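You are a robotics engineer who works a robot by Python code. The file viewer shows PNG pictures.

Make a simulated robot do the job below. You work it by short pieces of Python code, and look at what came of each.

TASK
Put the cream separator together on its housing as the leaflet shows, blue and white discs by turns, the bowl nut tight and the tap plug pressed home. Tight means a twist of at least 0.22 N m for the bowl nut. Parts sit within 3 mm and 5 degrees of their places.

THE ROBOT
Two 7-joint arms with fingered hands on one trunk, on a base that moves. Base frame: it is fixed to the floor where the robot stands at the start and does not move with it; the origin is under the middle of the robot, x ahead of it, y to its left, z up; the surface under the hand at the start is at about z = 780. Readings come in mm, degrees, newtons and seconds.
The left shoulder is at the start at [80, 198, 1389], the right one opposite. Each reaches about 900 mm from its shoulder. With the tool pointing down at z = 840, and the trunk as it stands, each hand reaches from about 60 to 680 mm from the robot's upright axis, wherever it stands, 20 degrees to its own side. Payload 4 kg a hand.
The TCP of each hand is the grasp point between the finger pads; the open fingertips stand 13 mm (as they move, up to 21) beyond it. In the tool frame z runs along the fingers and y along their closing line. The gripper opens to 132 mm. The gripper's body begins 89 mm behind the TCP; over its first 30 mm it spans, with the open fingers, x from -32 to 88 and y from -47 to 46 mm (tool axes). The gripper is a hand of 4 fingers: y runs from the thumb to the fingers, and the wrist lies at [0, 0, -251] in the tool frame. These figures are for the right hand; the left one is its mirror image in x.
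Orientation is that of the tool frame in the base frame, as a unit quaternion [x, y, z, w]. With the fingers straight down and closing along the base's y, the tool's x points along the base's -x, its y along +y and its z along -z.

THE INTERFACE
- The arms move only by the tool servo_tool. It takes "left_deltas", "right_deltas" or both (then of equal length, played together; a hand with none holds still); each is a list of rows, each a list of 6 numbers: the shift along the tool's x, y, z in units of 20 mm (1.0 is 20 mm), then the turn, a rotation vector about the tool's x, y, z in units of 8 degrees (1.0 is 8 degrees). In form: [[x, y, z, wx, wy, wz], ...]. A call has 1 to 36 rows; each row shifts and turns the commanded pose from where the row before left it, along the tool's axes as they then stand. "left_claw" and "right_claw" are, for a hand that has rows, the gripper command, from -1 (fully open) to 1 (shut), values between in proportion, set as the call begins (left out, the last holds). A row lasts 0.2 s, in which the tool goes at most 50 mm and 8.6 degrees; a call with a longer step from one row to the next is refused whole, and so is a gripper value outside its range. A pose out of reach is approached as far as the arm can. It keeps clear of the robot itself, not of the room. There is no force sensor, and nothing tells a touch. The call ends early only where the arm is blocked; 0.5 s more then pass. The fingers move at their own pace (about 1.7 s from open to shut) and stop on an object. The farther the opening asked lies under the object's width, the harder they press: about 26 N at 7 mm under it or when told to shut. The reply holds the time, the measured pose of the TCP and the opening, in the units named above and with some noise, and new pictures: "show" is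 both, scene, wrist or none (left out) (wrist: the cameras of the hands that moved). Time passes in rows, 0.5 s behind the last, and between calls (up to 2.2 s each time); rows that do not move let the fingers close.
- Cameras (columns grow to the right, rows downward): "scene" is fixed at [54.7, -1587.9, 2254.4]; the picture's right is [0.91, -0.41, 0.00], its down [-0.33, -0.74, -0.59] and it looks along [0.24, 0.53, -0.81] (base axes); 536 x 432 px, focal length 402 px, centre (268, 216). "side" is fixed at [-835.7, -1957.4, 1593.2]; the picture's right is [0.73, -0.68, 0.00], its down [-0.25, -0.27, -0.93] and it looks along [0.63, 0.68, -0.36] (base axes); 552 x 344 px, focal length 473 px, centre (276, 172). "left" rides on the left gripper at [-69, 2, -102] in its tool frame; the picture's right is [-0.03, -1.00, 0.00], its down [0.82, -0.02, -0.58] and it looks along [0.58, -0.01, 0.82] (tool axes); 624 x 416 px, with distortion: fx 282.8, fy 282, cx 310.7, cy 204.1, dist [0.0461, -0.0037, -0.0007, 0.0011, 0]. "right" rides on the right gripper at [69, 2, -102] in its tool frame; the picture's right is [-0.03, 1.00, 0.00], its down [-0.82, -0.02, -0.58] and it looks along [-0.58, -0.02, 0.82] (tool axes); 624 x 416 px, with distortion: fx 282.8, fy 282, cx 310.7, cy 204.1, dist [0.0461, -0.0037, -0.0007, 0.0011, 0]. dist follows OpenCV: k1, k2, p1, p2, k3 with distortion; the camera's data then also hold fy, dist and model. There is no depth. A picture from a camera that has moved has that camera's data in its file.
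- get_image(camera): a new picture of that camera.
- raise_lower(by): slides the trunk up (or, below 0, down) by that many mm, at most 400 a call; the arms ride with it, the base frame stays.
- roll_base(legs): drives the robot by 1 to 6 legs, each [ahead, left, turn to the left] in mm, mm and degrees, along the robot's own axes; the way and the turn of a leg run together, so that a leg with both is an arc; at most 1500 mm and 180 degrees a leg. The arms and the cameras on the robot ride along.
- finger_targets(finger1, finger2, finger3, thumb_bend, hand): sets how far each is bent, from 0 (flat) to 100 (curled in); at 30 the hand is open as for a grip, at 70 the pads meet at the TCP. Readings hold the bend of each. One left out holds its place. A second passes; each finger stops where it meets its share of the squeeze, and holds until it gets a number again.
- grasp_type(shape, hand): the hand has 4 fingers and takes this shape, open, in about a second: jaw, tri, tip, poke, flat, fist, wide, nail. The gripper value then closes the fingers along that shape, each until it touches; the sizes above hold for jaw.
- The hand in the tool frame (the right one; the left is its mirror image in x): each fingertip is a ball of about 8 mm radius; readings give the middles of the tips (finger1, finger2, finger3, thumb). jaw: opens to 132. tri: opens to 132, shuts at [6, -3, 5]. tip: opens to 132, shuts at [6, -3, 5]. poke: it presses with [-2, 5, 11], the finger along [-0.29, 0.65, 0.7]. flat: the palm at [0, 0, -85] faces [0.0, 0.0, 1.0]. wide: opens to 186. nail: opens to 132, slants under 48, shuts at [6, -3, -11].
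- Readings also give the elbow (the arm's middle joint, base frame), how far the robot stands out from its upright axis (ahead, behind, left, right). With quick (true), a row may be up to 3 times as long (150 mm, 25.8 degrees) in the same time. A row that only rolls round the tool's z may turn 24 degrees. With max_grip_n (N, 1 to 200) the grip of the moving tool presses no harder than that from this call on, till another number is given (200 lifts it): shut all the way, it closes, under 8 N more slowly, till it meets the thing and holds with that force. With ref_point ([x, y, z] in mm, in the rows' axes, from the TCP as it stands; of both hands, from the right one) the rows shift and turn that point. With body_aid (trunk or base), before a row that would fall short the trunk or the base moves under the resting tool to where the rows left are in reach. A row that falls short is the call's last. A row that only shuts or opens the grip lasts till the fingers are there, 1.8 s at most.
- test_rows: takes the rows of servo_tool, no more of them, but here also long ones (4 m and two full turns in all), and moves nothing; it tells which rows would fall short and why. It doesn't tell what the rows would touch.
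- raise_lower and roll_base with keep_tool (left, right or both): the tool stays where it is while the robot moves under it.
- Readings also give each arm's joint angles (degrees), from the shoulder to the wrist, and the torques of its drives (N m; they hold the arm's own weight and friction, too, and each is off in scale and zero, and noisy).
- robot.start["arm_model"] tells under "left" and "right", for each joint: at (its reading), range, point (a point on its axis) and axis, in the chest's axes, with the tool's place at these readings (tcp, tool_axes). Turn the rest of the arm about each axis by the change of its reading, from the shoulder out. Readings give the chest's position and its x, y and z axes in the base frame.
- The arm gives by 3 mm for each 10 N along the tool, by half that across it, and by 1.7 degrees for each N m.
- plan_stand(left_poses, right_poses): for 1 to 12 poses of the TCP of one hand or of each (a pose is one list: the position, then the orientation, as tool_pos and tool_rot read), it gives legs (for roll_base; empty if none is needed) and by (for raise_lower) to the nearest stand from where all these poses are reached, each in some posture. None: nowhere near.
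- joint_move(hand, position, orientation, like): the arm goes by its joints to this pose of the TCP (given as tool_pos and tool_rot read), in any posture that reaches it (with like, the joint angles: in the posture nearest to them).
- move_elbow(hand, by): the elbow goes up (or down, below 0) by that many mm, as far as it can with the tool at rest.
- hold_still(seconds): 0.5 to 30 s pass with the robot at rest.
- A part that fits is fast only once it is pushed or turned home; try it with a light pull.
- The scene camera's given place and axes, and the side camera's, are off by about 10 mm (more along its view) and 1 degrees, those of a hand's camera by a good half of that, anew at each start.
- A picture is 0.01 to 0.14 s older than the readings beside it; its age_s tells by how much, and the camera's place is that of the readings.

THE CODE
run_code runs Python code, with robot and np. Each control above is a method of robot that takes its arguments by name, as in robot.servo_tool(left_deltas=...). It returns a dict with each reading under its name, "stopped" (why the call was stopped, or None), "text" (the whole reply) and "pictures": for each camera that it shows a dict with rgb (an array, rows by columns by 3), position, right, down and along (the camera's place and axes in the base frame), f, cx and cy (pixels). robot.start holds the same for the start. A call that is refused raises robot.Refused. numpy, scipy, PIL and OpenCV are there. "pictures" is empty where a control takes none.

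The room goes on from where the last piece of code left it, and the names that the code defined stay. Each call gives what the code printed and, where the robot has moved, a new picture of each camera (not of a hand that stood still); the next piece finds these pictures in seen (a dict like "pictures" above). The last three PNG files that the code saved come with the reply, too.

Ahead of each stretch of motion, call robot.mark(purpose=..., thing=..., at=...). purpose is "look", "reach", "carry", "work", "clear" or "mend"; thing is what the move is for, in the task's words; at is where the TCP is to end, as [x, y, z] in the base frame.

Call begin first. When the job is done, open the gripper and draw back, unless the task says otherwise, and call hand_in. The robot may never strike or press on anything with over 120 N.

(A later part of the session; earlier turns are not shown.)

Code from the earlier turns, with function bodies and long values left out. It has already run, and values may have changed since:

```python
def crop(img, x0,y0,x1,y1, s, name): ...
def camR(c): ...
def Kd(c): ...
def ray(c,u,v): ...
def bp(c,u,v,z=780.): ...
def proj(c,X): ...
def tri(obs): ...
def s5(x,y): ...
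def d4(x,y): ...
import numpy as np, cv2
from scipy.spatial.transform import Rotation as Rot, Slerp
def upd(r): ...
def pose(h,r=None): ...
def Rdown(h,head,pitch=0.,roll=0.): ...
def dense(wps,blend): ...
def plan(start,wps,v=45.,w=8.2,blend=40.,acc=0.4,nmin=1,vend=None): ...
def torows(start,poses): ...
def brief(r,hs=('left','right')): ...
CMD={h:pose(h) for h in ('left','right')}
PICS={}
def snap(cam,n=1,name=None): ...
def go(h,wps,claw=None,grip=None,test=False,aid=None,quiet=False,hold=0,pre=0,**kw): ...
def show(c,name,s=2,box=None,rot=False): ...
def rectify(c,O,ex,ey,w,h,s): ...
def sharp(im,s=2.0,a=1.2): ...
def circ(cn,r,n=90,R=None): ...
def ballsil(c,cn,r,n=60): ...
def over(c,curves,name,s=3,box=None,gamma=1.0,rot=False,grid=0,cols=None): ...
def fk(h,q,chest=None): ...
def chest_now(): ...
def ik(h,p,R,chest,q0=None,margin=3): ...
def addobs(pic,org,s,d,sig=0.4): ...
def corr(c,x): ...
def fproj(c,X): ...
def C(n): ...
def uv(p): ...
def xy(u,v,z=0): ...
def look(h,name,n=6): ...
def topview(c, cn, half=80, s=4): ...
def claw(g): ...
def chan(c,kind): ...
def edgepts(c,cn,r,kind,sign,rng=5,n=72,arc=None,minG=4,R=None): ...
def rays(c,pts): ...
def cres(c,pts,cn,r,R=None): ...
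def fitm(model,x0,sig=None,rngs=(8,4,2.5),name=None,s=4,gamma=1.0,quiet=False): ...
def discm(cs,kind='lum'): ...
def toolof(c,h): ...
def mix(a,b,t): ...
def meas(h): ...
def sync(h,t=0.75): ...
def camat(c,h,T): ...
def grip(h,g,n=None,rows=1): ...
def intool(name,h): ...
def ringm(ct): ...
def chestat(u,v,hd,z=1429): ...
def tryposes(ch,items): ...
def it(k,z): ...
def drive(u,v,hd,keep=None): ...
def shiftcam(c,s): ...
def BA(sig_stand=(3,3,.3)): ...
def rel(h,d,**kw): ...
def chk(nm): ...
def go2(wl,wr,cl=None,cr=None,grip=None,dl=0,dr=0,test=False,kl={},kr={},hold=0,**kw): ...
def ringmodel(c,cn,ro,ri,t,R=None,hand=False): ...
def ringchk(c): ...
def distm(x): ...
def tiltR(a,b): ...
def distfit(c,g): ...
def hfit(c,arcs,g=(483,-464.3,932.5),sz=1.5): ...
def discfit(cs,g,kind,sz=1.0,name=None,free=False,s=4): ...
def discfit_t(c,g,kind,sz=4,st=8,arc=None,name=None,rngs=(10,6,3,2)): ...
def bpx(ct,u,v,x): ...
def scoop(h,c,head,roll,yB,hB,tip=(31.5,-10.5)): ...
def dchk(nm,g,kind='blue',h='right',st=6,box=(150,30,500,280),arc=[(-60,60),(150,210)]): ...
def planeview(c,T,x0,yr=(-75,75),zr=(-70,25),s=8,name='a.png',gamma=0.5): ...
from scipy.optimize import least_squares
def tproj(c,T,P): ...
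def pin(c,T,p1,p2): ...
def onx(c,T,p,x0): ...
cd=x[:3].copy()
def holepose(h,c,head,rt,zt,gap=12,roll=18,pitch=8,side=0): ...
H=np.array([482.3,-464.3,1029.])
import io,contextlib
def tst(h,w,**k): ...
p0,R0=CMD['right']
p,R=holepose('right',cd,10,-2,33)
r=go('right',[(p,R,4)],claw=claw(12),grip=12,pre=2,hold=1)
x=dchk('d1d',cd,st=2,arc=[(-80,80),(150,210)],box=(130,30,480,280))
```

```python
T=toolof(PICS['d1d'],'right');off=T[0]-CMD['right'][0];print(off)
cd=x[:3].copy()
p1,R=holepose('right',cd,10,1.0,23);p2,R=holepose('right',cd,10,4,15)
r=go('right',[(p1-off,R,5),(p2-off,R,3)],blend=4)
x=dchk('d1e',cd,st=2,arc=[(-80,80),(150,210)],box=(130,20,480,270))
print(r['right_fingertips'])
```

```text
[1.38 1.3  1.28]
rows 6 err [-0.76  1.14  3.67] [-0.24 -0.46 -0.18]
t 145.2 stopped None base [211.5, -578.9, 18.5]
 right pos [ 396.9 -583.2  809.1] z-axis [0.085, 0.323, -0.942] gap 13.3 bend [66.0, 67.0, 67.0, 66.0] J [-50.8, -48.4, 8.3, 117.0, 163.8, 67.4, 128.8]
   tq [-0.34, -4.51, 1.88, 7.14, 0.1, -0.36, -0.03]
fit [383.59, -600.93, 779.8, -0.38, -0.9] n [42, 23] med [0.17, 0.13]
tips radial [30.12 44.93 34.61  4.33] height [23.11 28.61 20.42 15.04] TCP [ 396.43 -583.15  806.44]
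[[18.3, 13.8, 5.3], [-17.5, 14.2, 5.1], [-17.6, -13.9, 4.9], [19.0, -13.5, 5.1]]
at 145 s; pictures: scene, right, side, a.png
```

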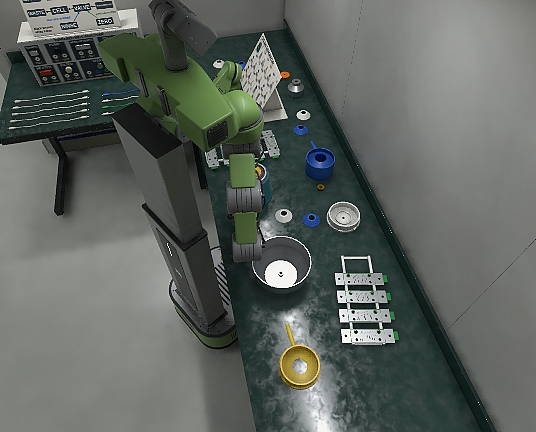

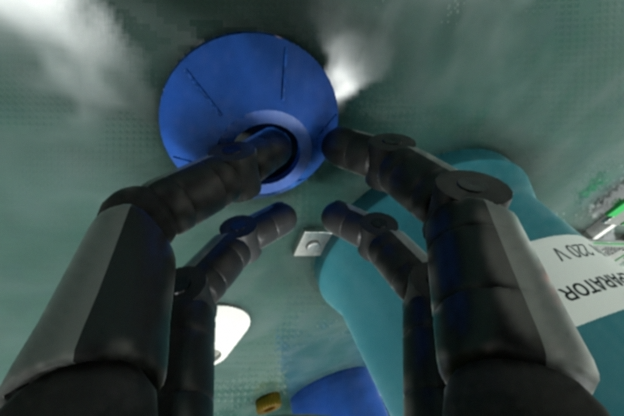

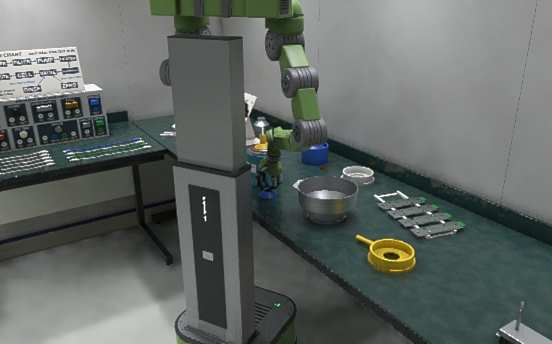

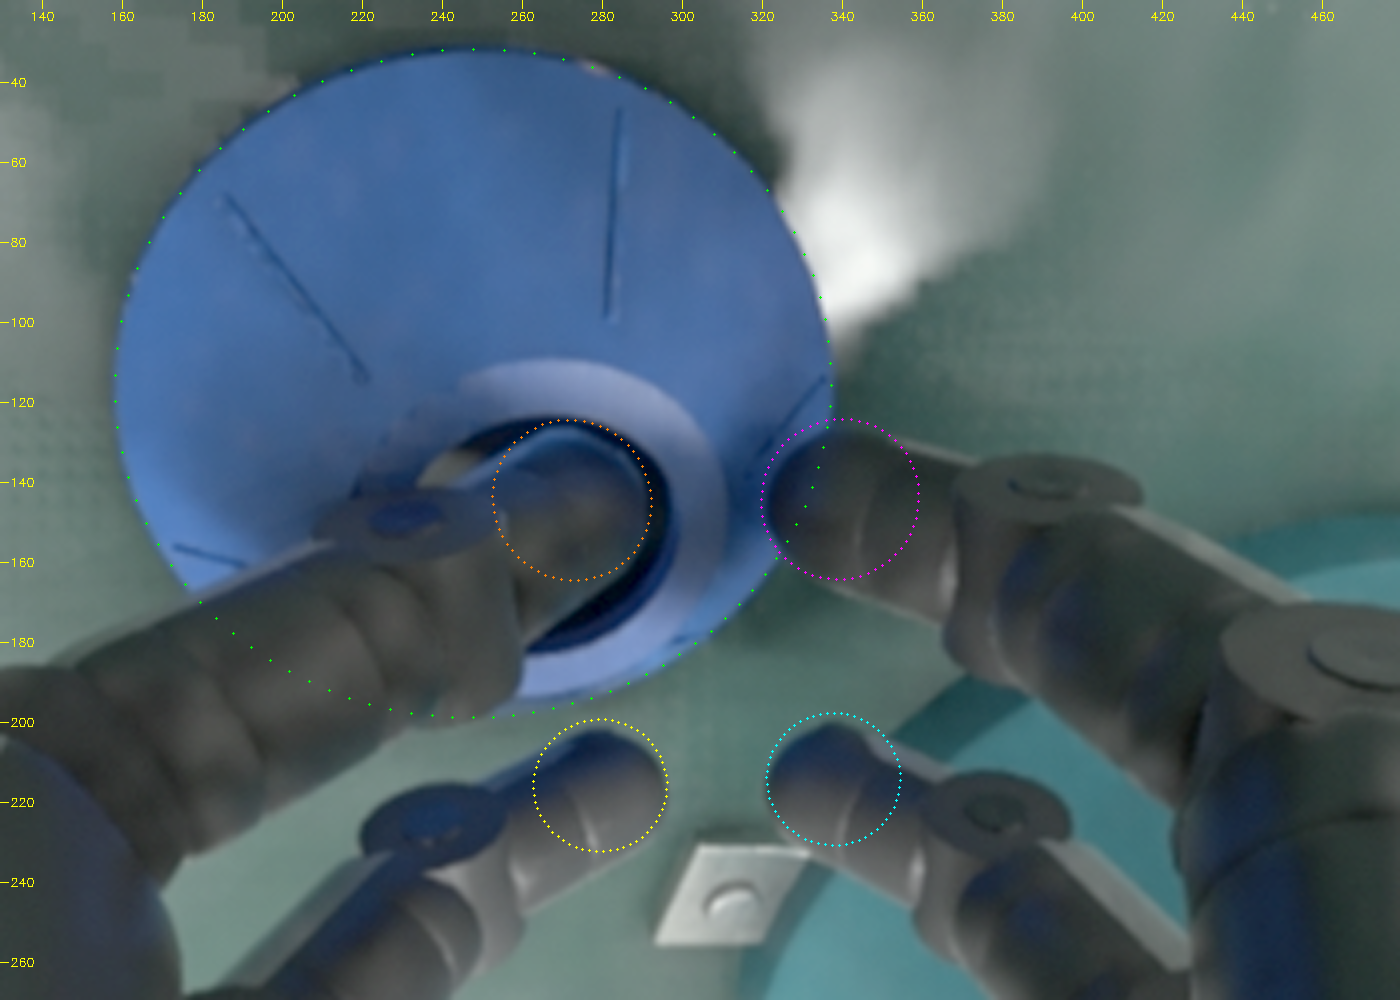

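```python
r=grip('right',0,12,6)
x=dchk('d1f',x[:3],st=4,arc=[(-80,80),(150,210)],box=(130,20,480,270))
robot.mark(purpose='carry',thing='blue disc',at=[497,-446,1052])
p,R=CMD['right']
r=go('right',[(p+[0,0,8],R,4),(p+[0,0,30],R,10)])
print(r['right_fingertips'])
c=look('right','d1g',3);over(c,[],'b.png',4,(130,20,480,270),0.6,grid=20)
```

```text
t 147.2 stopped None base [211.5, -578.9, 18.5]
 right pos [ 398.7 -583.9  808.8] z-axis [0.083, 0.325, -0.942] gap 2.6 bend [70.0, 71.0, 71.0, 69.0] J [-50.7, -48.5, 8.3, 117.1, 164.0, 67.4, 128.6]
   tq [-0.36, -5.19, 1.45, 6.67, 0.05, -0.19, -0.02]
   tips [[18.1, 7.9, 5.6], [-18.1, 5.1, 4.3], [-18.4, -5.7, 4.1], [18.9, -8.1, 3.4]]
fit [384.94, -601.82, 780.75, -1.82, -1.54] n [40, 17] med [0.12, 0.13]
tips radial [24.89 40.03 36.2   9.24] height [20.84 26.44 23.42 17.99] TCP [ 397.38 -583.85  807.1 ]
rows 5 err [-0.86  2.14  2.77] [-0.22 -0.57 -0.2 ]
t 148.6 stopped None base [211.5, -578.9, 18.5]
 right pos [ 396.8 -582.2  838.2] z-axis [0.087, 0.323, -0.942] gap 2.7 bend [70.0, 71.0, 71.0, 69.0] J [-51.4, -51.3, 10.5, 122.0, 161.8, 72.7, 127.8]
   tq [-0.06, -4.31, 2.35, 7.19, 0.14, -0.35, -0.07]
[[18.1, 7.9, 5.6], [-18.1, 5.1, 4.3], [-18.4, -5.7, 4.1], [18.9, -8.1, 3.4]]
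at 149 s; pictures: scene, right, side, a.png, b.png
```

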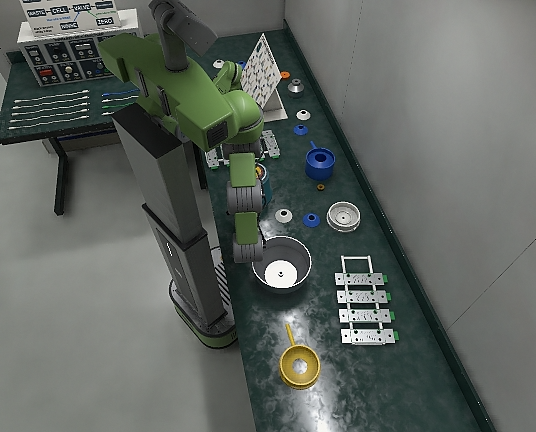

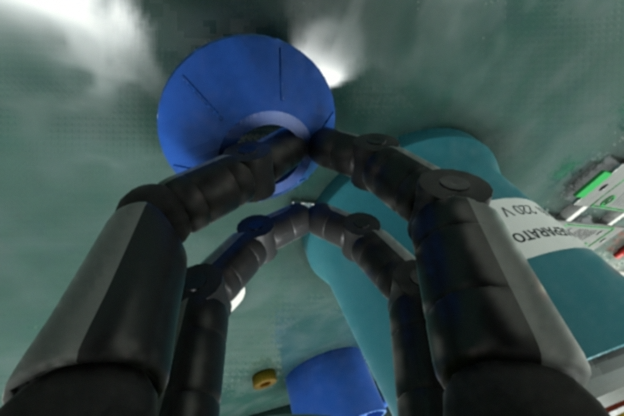

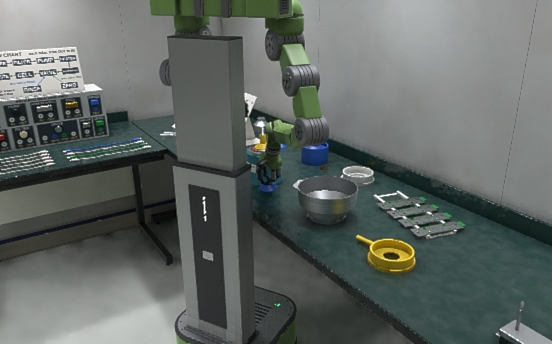

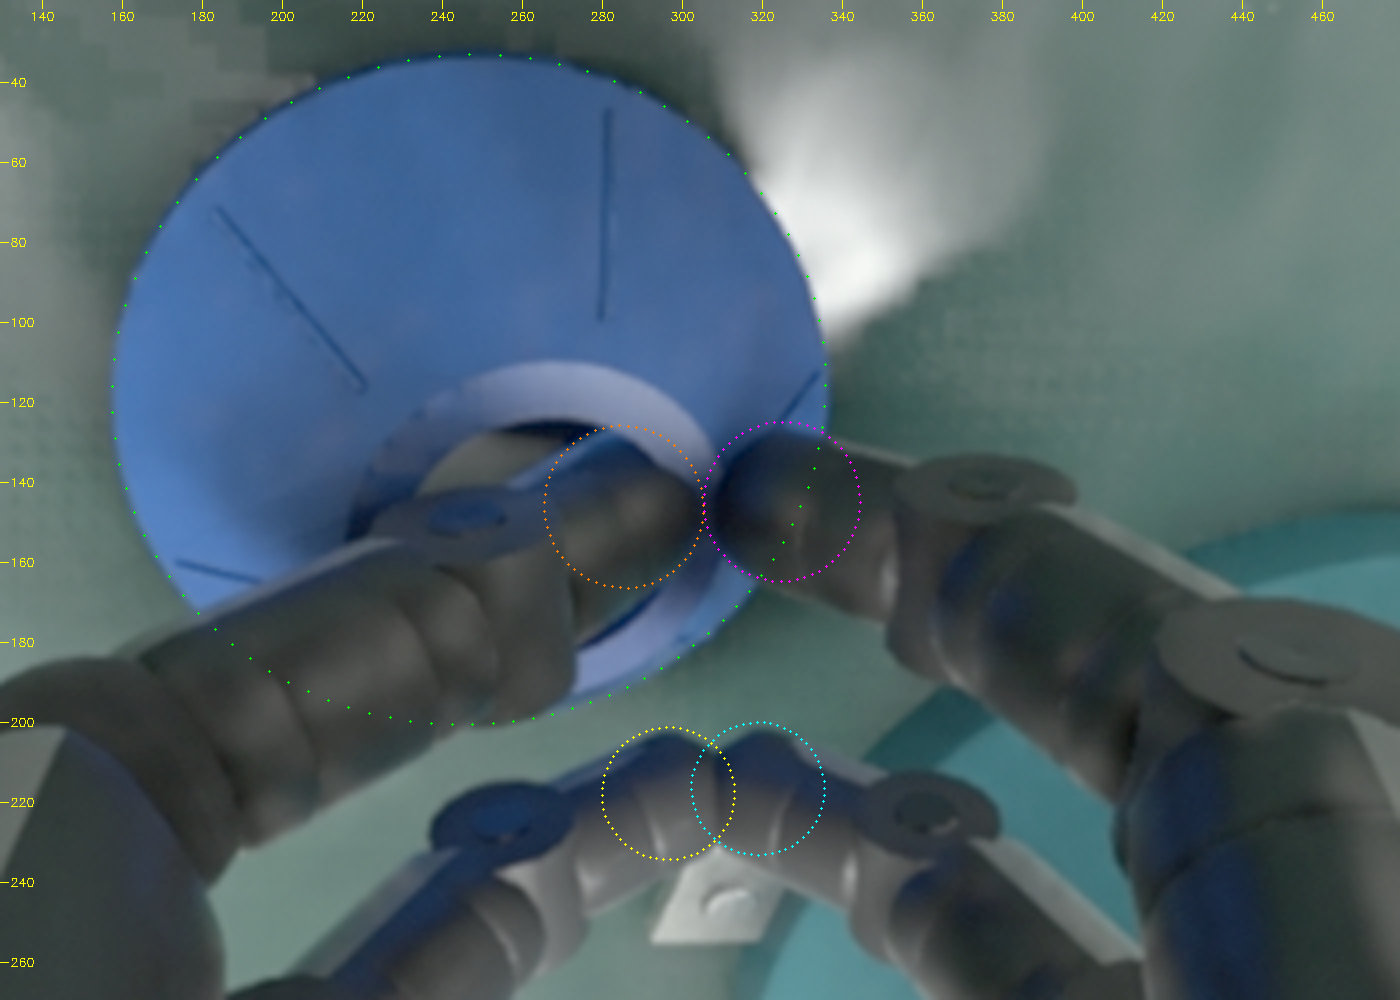

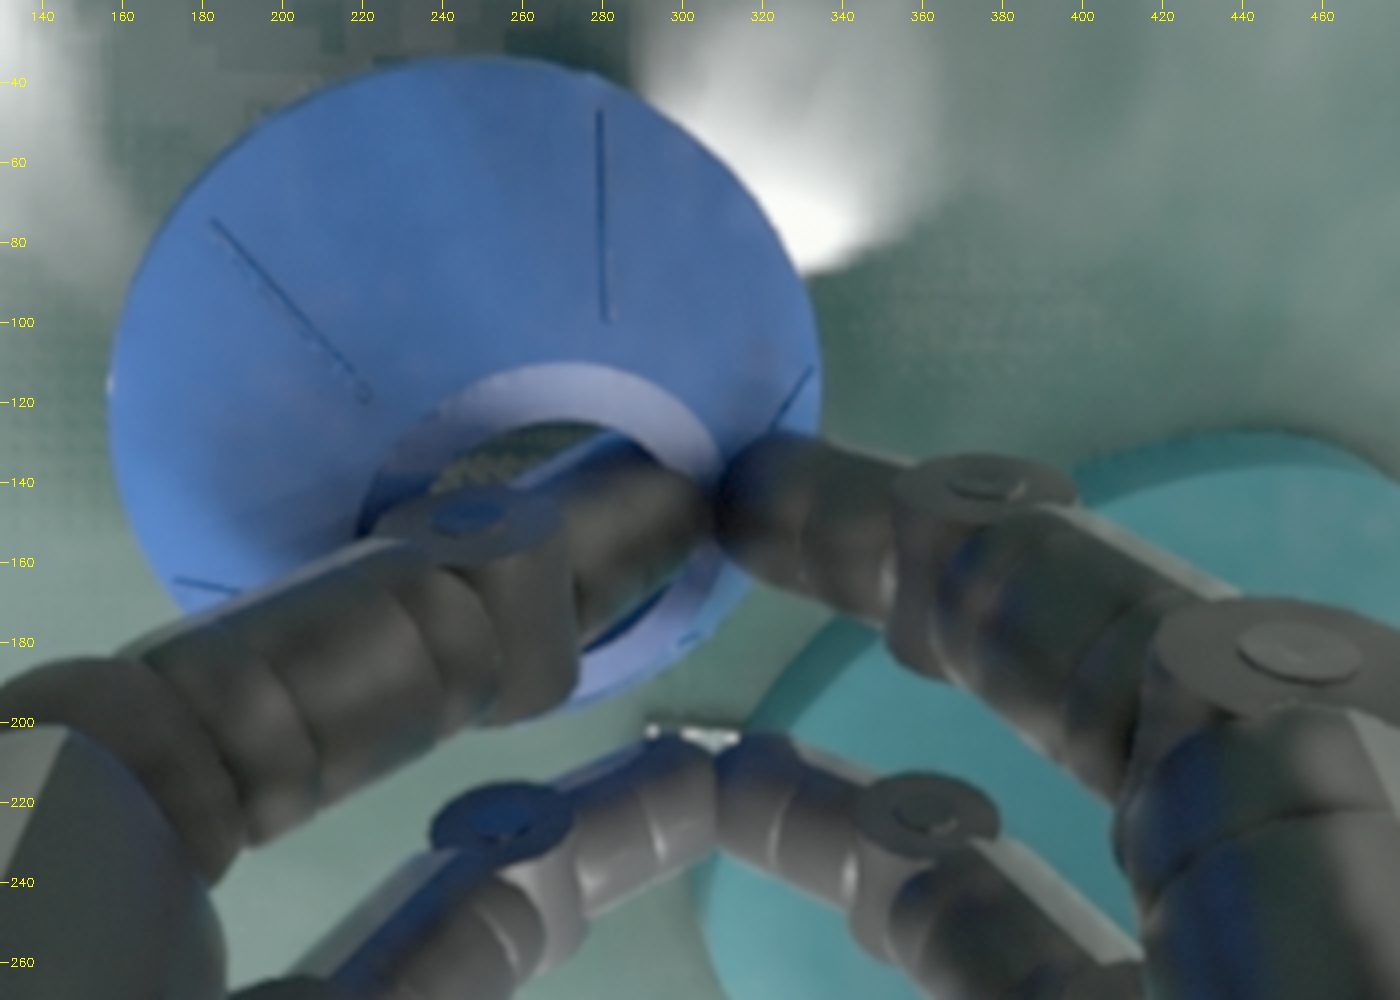

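```python
xg=discfit_t(c,x[:3]+[0,0,30],'blue',st=6,sz=4,arc=[(-80,80),(150,210)])
T=toolof(PICS['d1g'],'right')
dl=T[1].inv().apply(xg[:3]-T[0]);nl=T[1].inv().apply(tiltR(*xg[3:]).apply([0,0,1]));print(dl,nl,tiltR(*xg[3:]).apply([0,0,1]))
p0,R0=CMD['right']
def levelR(R,nl):
    n=R.apply(nl);ax=np.cross(n,[0,0,1]);return Rot.from_rotvec(ax/max(np.linalg.norm(ax),1e-9)*np.arccos(np.clip(n[2],-1,1)))*R
R=levelR(R0,nl)
p=np.array([482.3,-464.3,1043])-R.apply(dl)
w=[(np.array([p0[0]+15,p0[1]+20,p[2]+3]),R),(p,R)]
print(p,tst('right',w,blend=50))
```

```text
fit [386.03, -602.42, 810.93, -4.06, -2.93] n [41, 20] med [0.19, 0.22]
[ 18.54 -22.38  17.49] [-0.11  0.38 -0.92] [-0.05  0.07  1.  ]
[ 495.56 -447.82 1069.52] 11 rows: every row is in reach
at 149 s; pictures: scene, side
```

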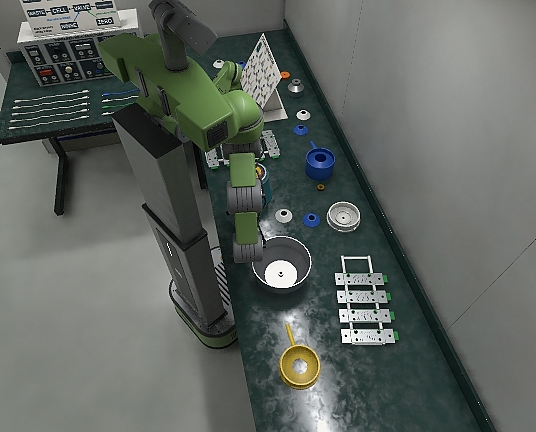

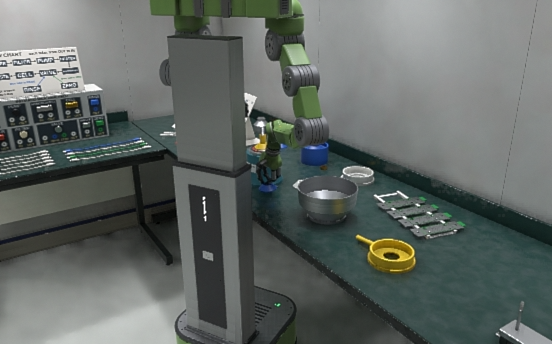

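```python
r=go('right',w,blend=50,v=38)
c=look('right','d1h',3);cl=look('left','L5',3)
T=toolof(PICS['d1h'],'right')
xg=discfit_t(c,T[0]+T[1].apply(dl),'blue',st=6,sz=4,arc=[(-80,80),(150,210)])
print(hfit(c,[(0,360)]))
ax=np.array([[482.3,-464.3,z] for z in range(995,1050,3)])
over(c,[circ(xg[:3],38.4,90,tiltR(*xg[3:])),ax,circ([482.3,-464.3,932.4],55.5,90)],'a.png',3,(100,0,480,300),0.6,grid=20)
over(cl,[circ(xg[:3],38.4,90,tiltR(*xg[3:])),ax],'b.png',5,(200,250,420,416),grid=20,rot=True)
```

```text
rows 12 err [-1.96  3.12  1.48] [-0.4 -0.3 -0.1]
t 151.4 stopped None base [211.5, -578.9, 18.5]
 right pos [ 493.6 -444.7 1071. ] z-axis [0.041, 0.384, -0.922] gap 2.4 bend [70.0, 71.0, 71.0, 69.0] J [-37.3, -38.2, 56.7, 110.9, 137.2, 139.8, 86.7]
   tq [-0.06, 3.07, 7.12, 6.89, 0.24, -0.26, -0.03]
fit [481.52, -461.77, 1041.35, 0.19, -0.43] n [40, 10] med [0.19, 0.59]
fit [482.5, -465.36, 931.97] n [25] med [0.1]
[ 482.5  -465.36  931.97]
at 151 s; pictures: scene, right, side, a.png, b.png
```

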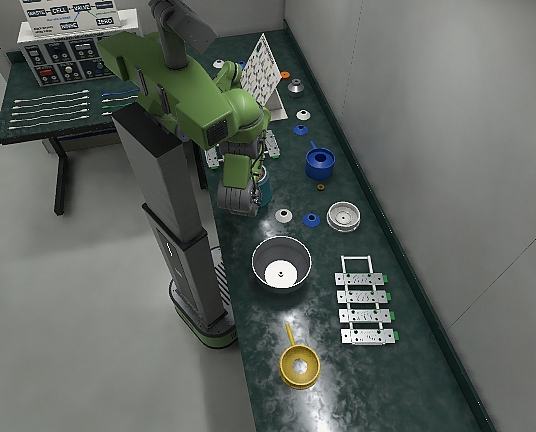

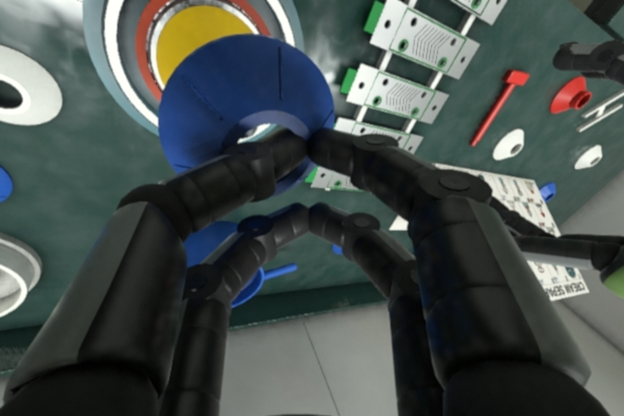

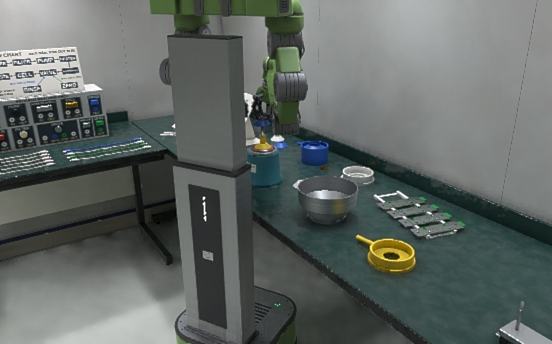

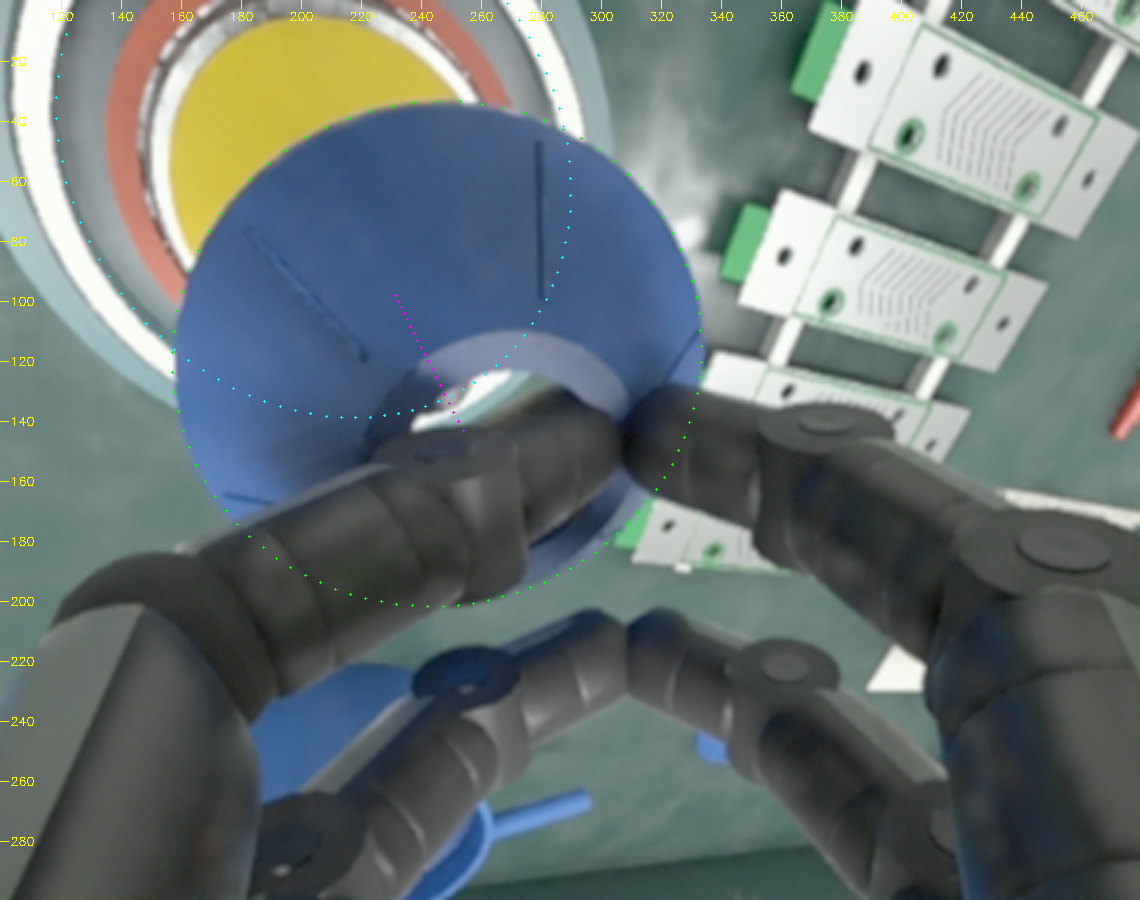

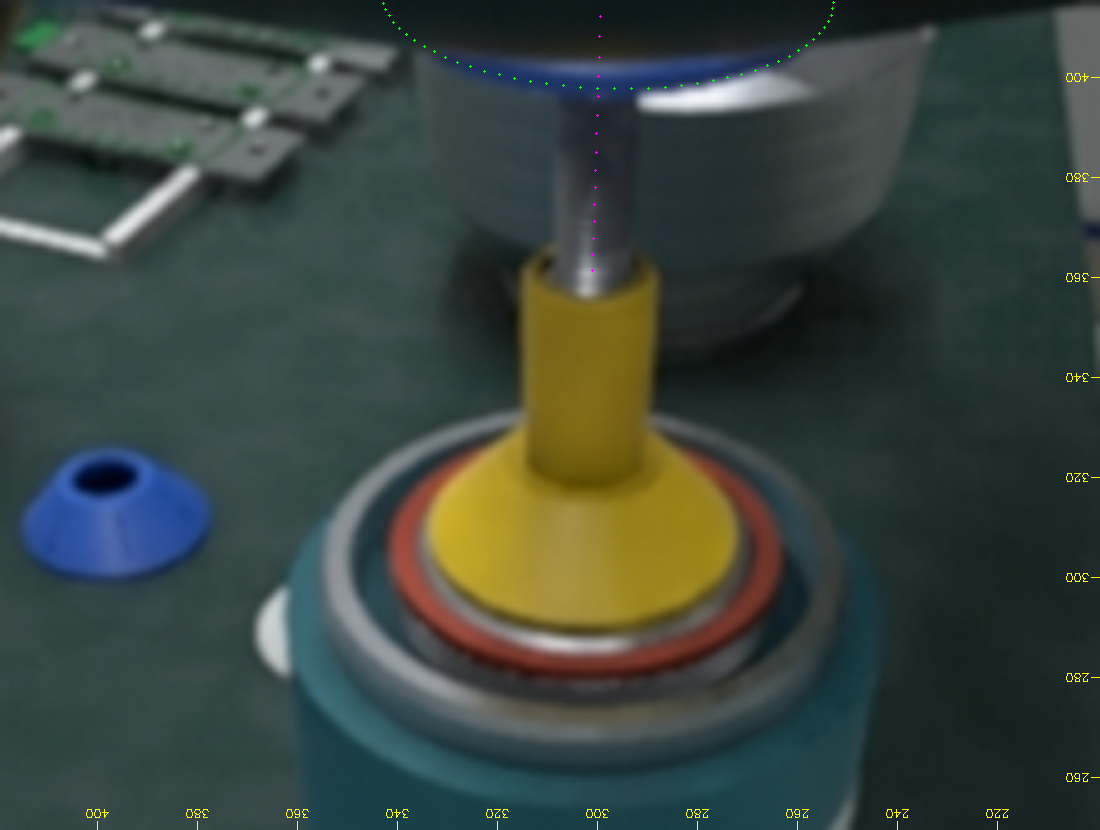

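```python
d=np.array([482.6,-465.8,1023])-xg[:3];print(d)
p,R=CMD['right']
r=go('right',[(p+[d[0],d[1],-8],R,6),(p+d,R,5)],blend=4)
c=look('right','d1i',3);T=toolof(PICS['d1i'],'right')
xg=discfit_t(c,T[0]+T[1].apply(dl),'blue',st=6,sz=4,arc=[(-80,80),(150,210)])
hh=hfit(c,[(0,360)])
if np.hypot(*(xg[:2]-hh[:2]))<3.5:
    robot.mark(purpose='clear',thing='blue disc',at=[float(a) for a in CMD['right'][0]])
    r=grip('right',13,12,2)
c=look('right','d1j',3);cl=look('left','L6',3)
over(c,[],'a.png',3,(100,0,480,300),0.6,grid=20)
over(cl,[],'b.png',5,(200,250,420,416),grid=20,rot=True)
```

```text
[  1.08  -4.03 -18.35]
rows 4 err [-1.44  1.46  4.43] [-0.39 -0.41 -0.12]
t 153.2 stopped None base [211.5, -578.9, 18.5]
 right pos [ 495.2 -450.4 1055.6] z-axis [0.043, 0.384, -0.922] gap 2.4 bend [70.0, 71.0, 71.0, 69.0] J [-36.3, -38.9, 53.0, 112.0, 141.6, 133.8, 89.5]
   tq [-0.28, 2.3, 7.88, 6.83, 0.23, -0.11, -0.04]
fit [482.25, -467.4, 1024.29, -0.6, 0.2] n [40, 18] med [0.5, 0.2]
fit [482.08, -465.51, 930.81] n [26] med [0.11]
t 154.4 stopped None base [211.5, -578.9, 18.5]
 right pos [ 495.5 -449.6 1053.8] z-axis [0.043, 0.384, -0.922] gap 12.4 bend [67.0, 67.0, 67.0, 66.0] J [-36.5, -38.7, 52.9, 111.9, 141.6, 133.8, 89.7]
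   tq [-0.51, 2.85, 7.64, 6.8, 0.23, -0.13, -0.03]
   tips [[18.4, 13.0, 4.9], [-17.9, 12.5, 4.5], [-18.2, -13.1, 4.7], [18.8, -13.4, 5.0]]
at 154 s; pictures: scene, right, side, a.png, b.png
```

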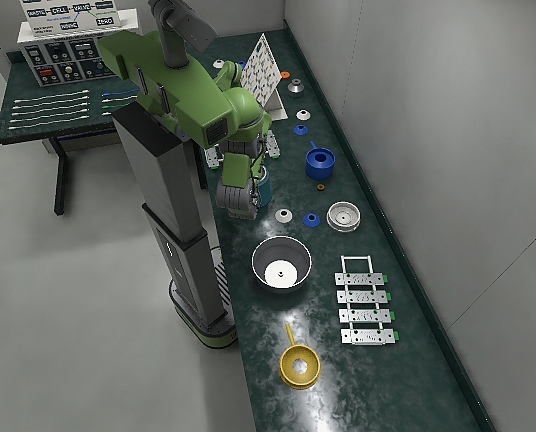

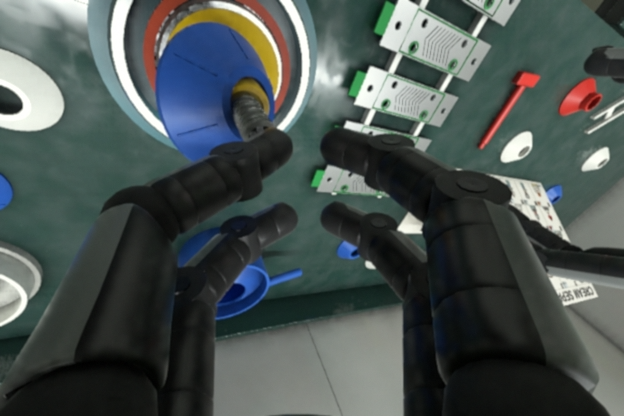

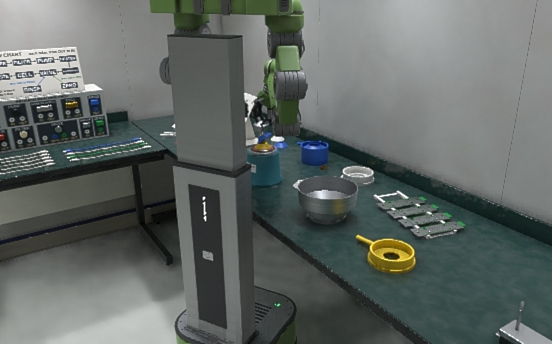

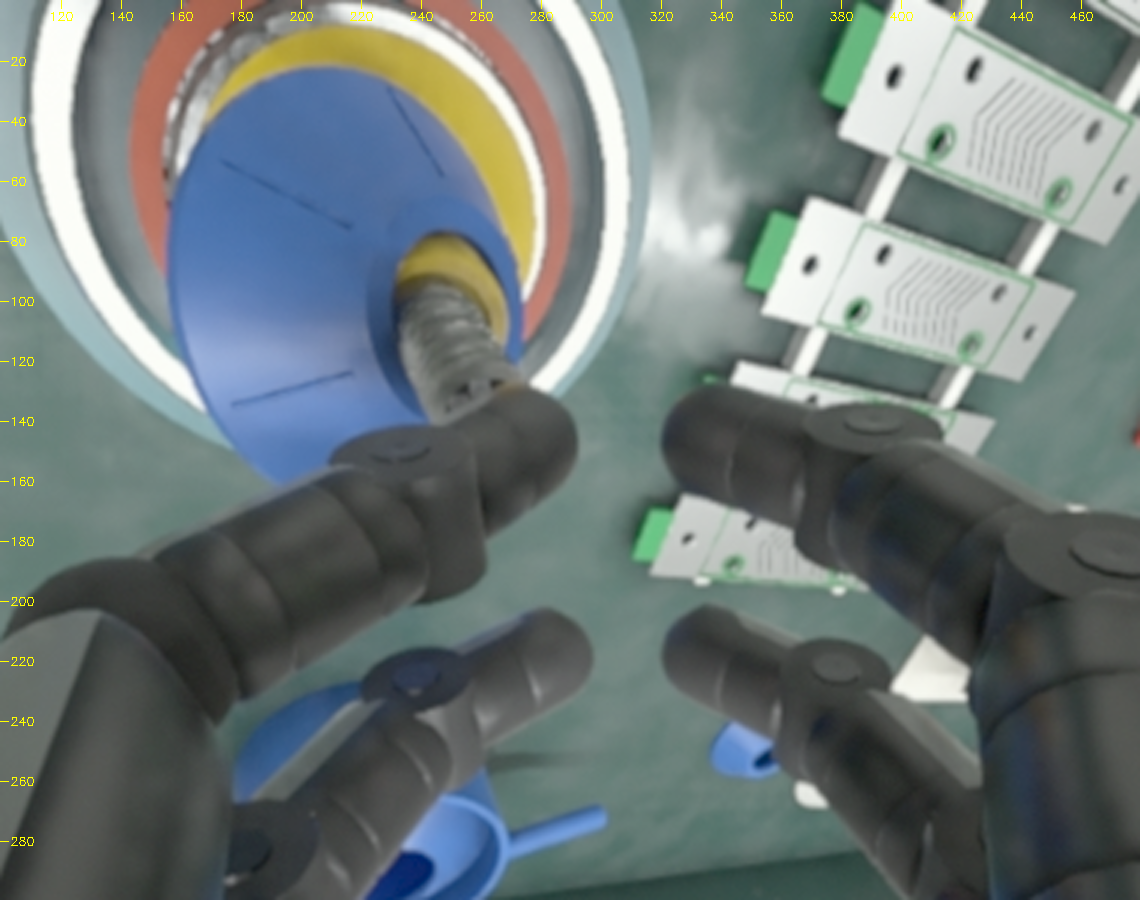

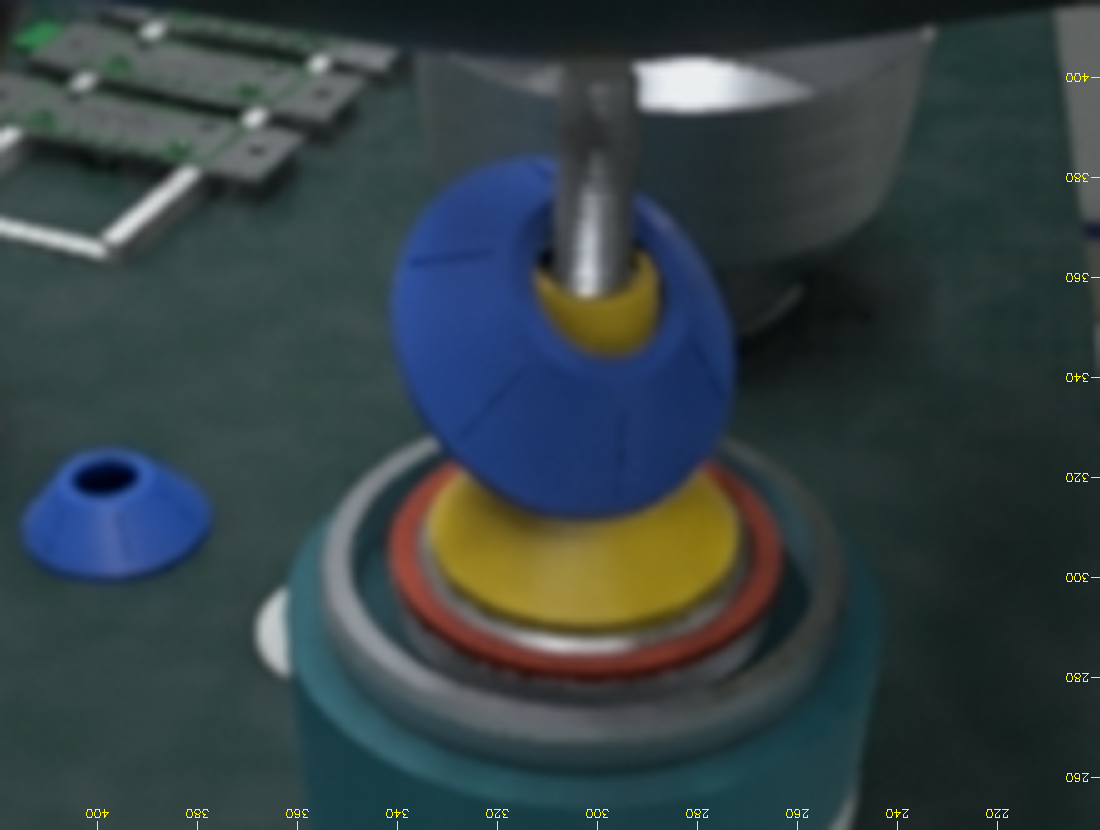

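```python
from scipy.spatial import cKDTree
def posefit(obs,x0):
    # obs: list of (cam, r, dz, pixels) ; x: hole-top centre + tilt
    def f(x):
        R=tiltR(x[3],x[4]);o=[]
        for cam,rr,dz,px in obs:
            q=proj(cam,circ(x[:3]+R.apply([0,0,dz]),rr,1500,R));o.append(cKDTree(q).query(np.array(px,float))[0])
        return np.concatenate(o)
    s=least_squares(f,x0,diff_step=None,x_scale=1,method='trf',jac='3-point');return s.x,np.sqrt(np.mean(s.fun**2))
L=lambda X,Y:(420-X/5-.5,416-Y/5-.5)
Rr=lambda X,Y:(100+X/3-.5,Y/3-.5)
obs=[(cl,38.4,-18.8,[L(392,310),L(410,230),L(460,175),L(415,405),L(480,485),L(580,518),L(680,485),L(725,420),L(737,360)]),
     (cl,13.5,0,[L(537,270),L(560,325),L(605,354),L(645,335),L(662,290)]),
     (c,38.4,-18.8,[Rr(330,66),Rr(250,88),Rr(195,150),Rr(168,270),Rr(180,360),Rr(225,445),Rr(400,85),Rr(460,145)]),
     (c,13.5,0,[Rr(440,231),Rr(408,250),Rr(396,300),Rr(480,248),Rr(505,300)])]
best=None
for a in (-30,30):
  for b in (-20,20):
    xx,e=posefit(obs,np.array([482,-462,990,a,b],float));print(xx,e)
    if best is None or e<best[1]: best=(xx,e)
xx=best[0];Rt=tiltR(*xx[3:]);n=Rt.apply([0,0,1]);print(n,np.degrees(np.arccos(n[2])),np.degrees(np.arctan2(n[1],n[0])))
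rim=circ(xx[:3]-n*19.3,38.4,90,Rt);print(rim[rim[:,2].argmin()],rim[rim[:,2].argmax()])
cur=[rim,circ(xx[:3],13.5,60,Rt),circ([482.0,-464.4,995],12.5,60)]
over(c,cur,'a.png',5,(140,0,340,180),0.6,grid=20)
over(cl,cur,'b.png',7,(250,280,360,410),0.7,grid=20,rot=True)
```

```text
[ 480.43 -461.04  993.77  -31.96  -16.83] 0.8811403423602328
[ 480.43 -461.04  993.77  -32.    -16.84] 0.8809798978140704
[ 475.53 -476.96  983.22   29.24  -32.61] 13.134610959315987
[ 480.43 -461.04  993.77  -32.    -16.84] 0.8809798992325822
[-0.27  0.52  0.81] 36.161038801767816 117.7576142314723
[ 472.34 -443.15  955.54] [ 499.12 -499.09 1000.83]
at 154 s; pictures: a.png, b.png
```

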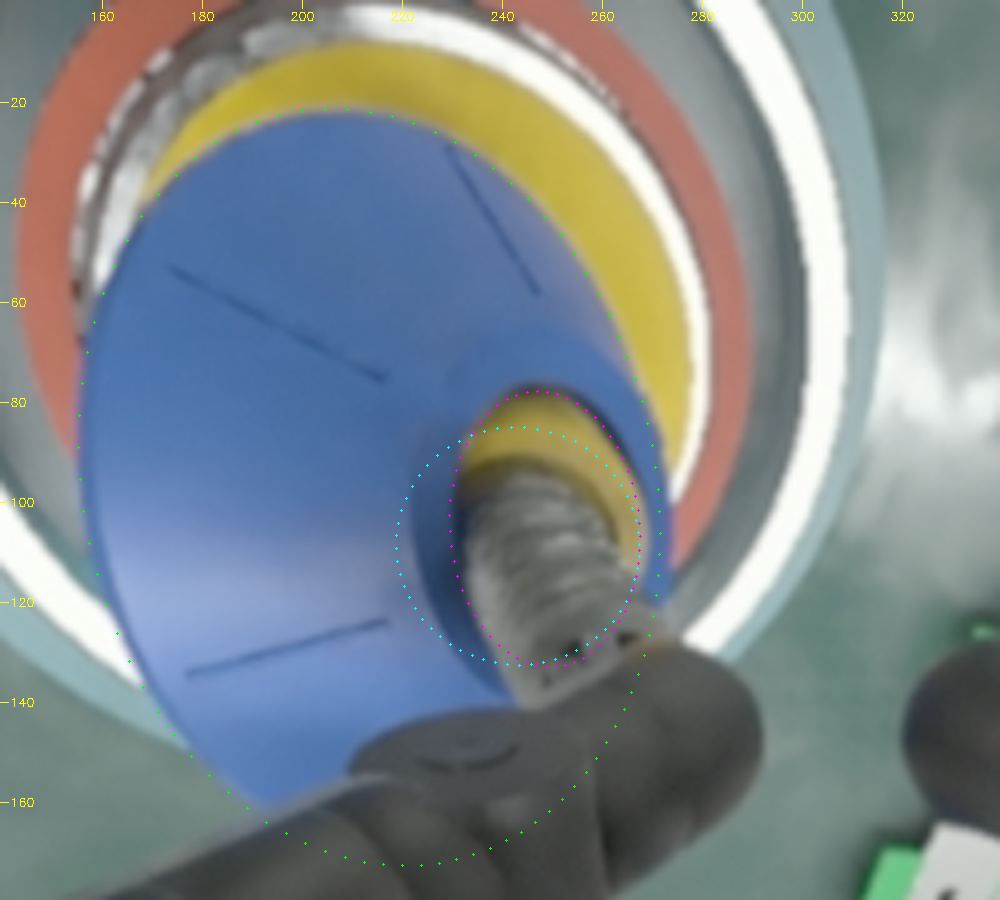

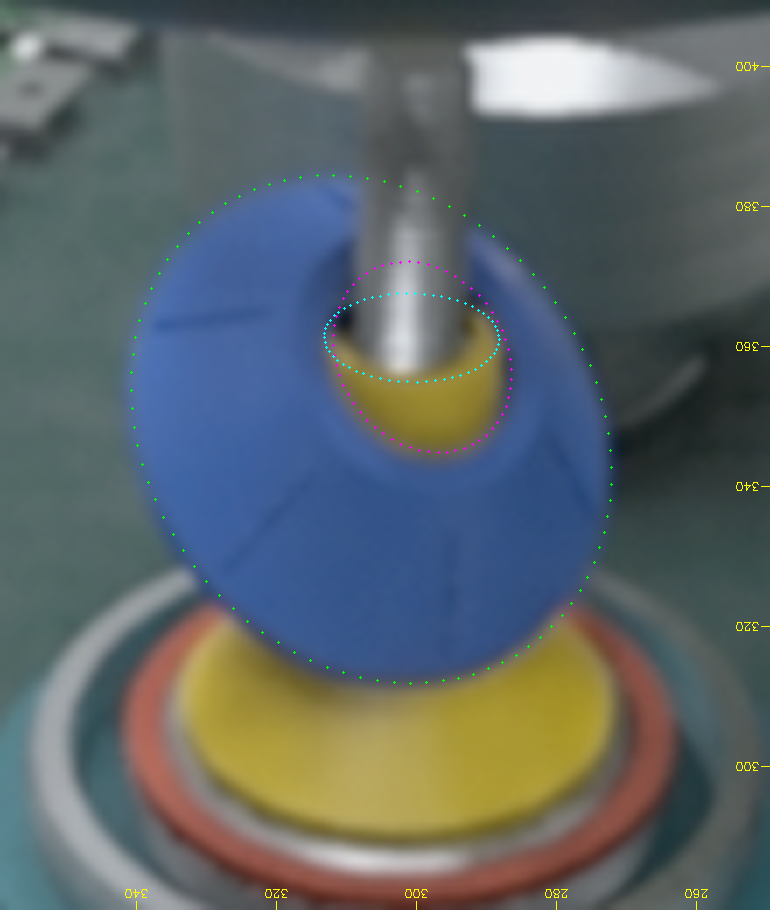

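```python
robot.mark(purpose='work',thing='blue disc',at=[482,-464,995])
AX=np.array([482.3,-464.8,0.])
def nudgepose(h,lowdir,s,z,tilt=8):
    sg=1 if h=='right' else -1
    hd=lowdir-90*sg
    R=Rdown(h,hd,0,-tilt*sg)
    d=np.array([np.cos(np.radians(lowdir)),np.sin(np.radians(lowdir)),0])
    return AX+d*s+[0,0,z],R
p,R=nudgepose('right',118,6.5,1015);print(R.apply([0,1,0]),R.apply([0,0,1]))
p0,R0=CMD['right']
w=[(p0+[0,0,4],R0),(p+[0,0,36],R),(p,R,12)]
t=tst('right',w,blend=10);print(t)
if 'every row' in t:
    r=go('right',w,claw=claw(44),blend=10)
    c=look('right','d1k',3);T=toolof(PICS['d1k'],'right');hh=hfit(c,[(0,360)])
    print(T[0],T[0]-CMD['right'][0],r['right_fingertips'])
    over(c,[],'a.png',3,(100,0,520,300),0.6,grid=20)
    cl=look('left','L7',3);over(cl,[],'b.png',5,(200,250,420,416),0.7,grid=20,rot=True)
```

```text
[-0.46  0.87 -0.14] [ 0.07 -0.12 -0.99]
9 rows: every row is in reach
rows 9 err [-1.85  2.56  3.6 ] [-0.31 -0.34 -0.14]
t 156.6 stopped None base [211.5, -578.9, 18.5]
 right pos [ 477.4 -456.5 1018.6] z-axis [0.071, -0.128, -0.989] gap 43.4 bend [57.0, 57.0, 57.0, 57.0] J [-51.8, -39.6, 83.9, 65.4, 107.6, 154.2, 64.6]
   tq [0.06, 5.1, 10.37, 7.34, -0.02, -0.13, -0.02]
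fit [481.88, -465.55, 932.3] n [52] med [0.13]
[ 478.17 -459.43 1017.05] [-1.08 -0.37  2.05] [[17.7, 29.2, 5.3], [-18.0, 29.8, 4.9], [-17.9, -29.9, 5.0], [18.8, -28.7, 4.8]]
at 157 s; pictures: scene, right, side, a.png, b.png
```

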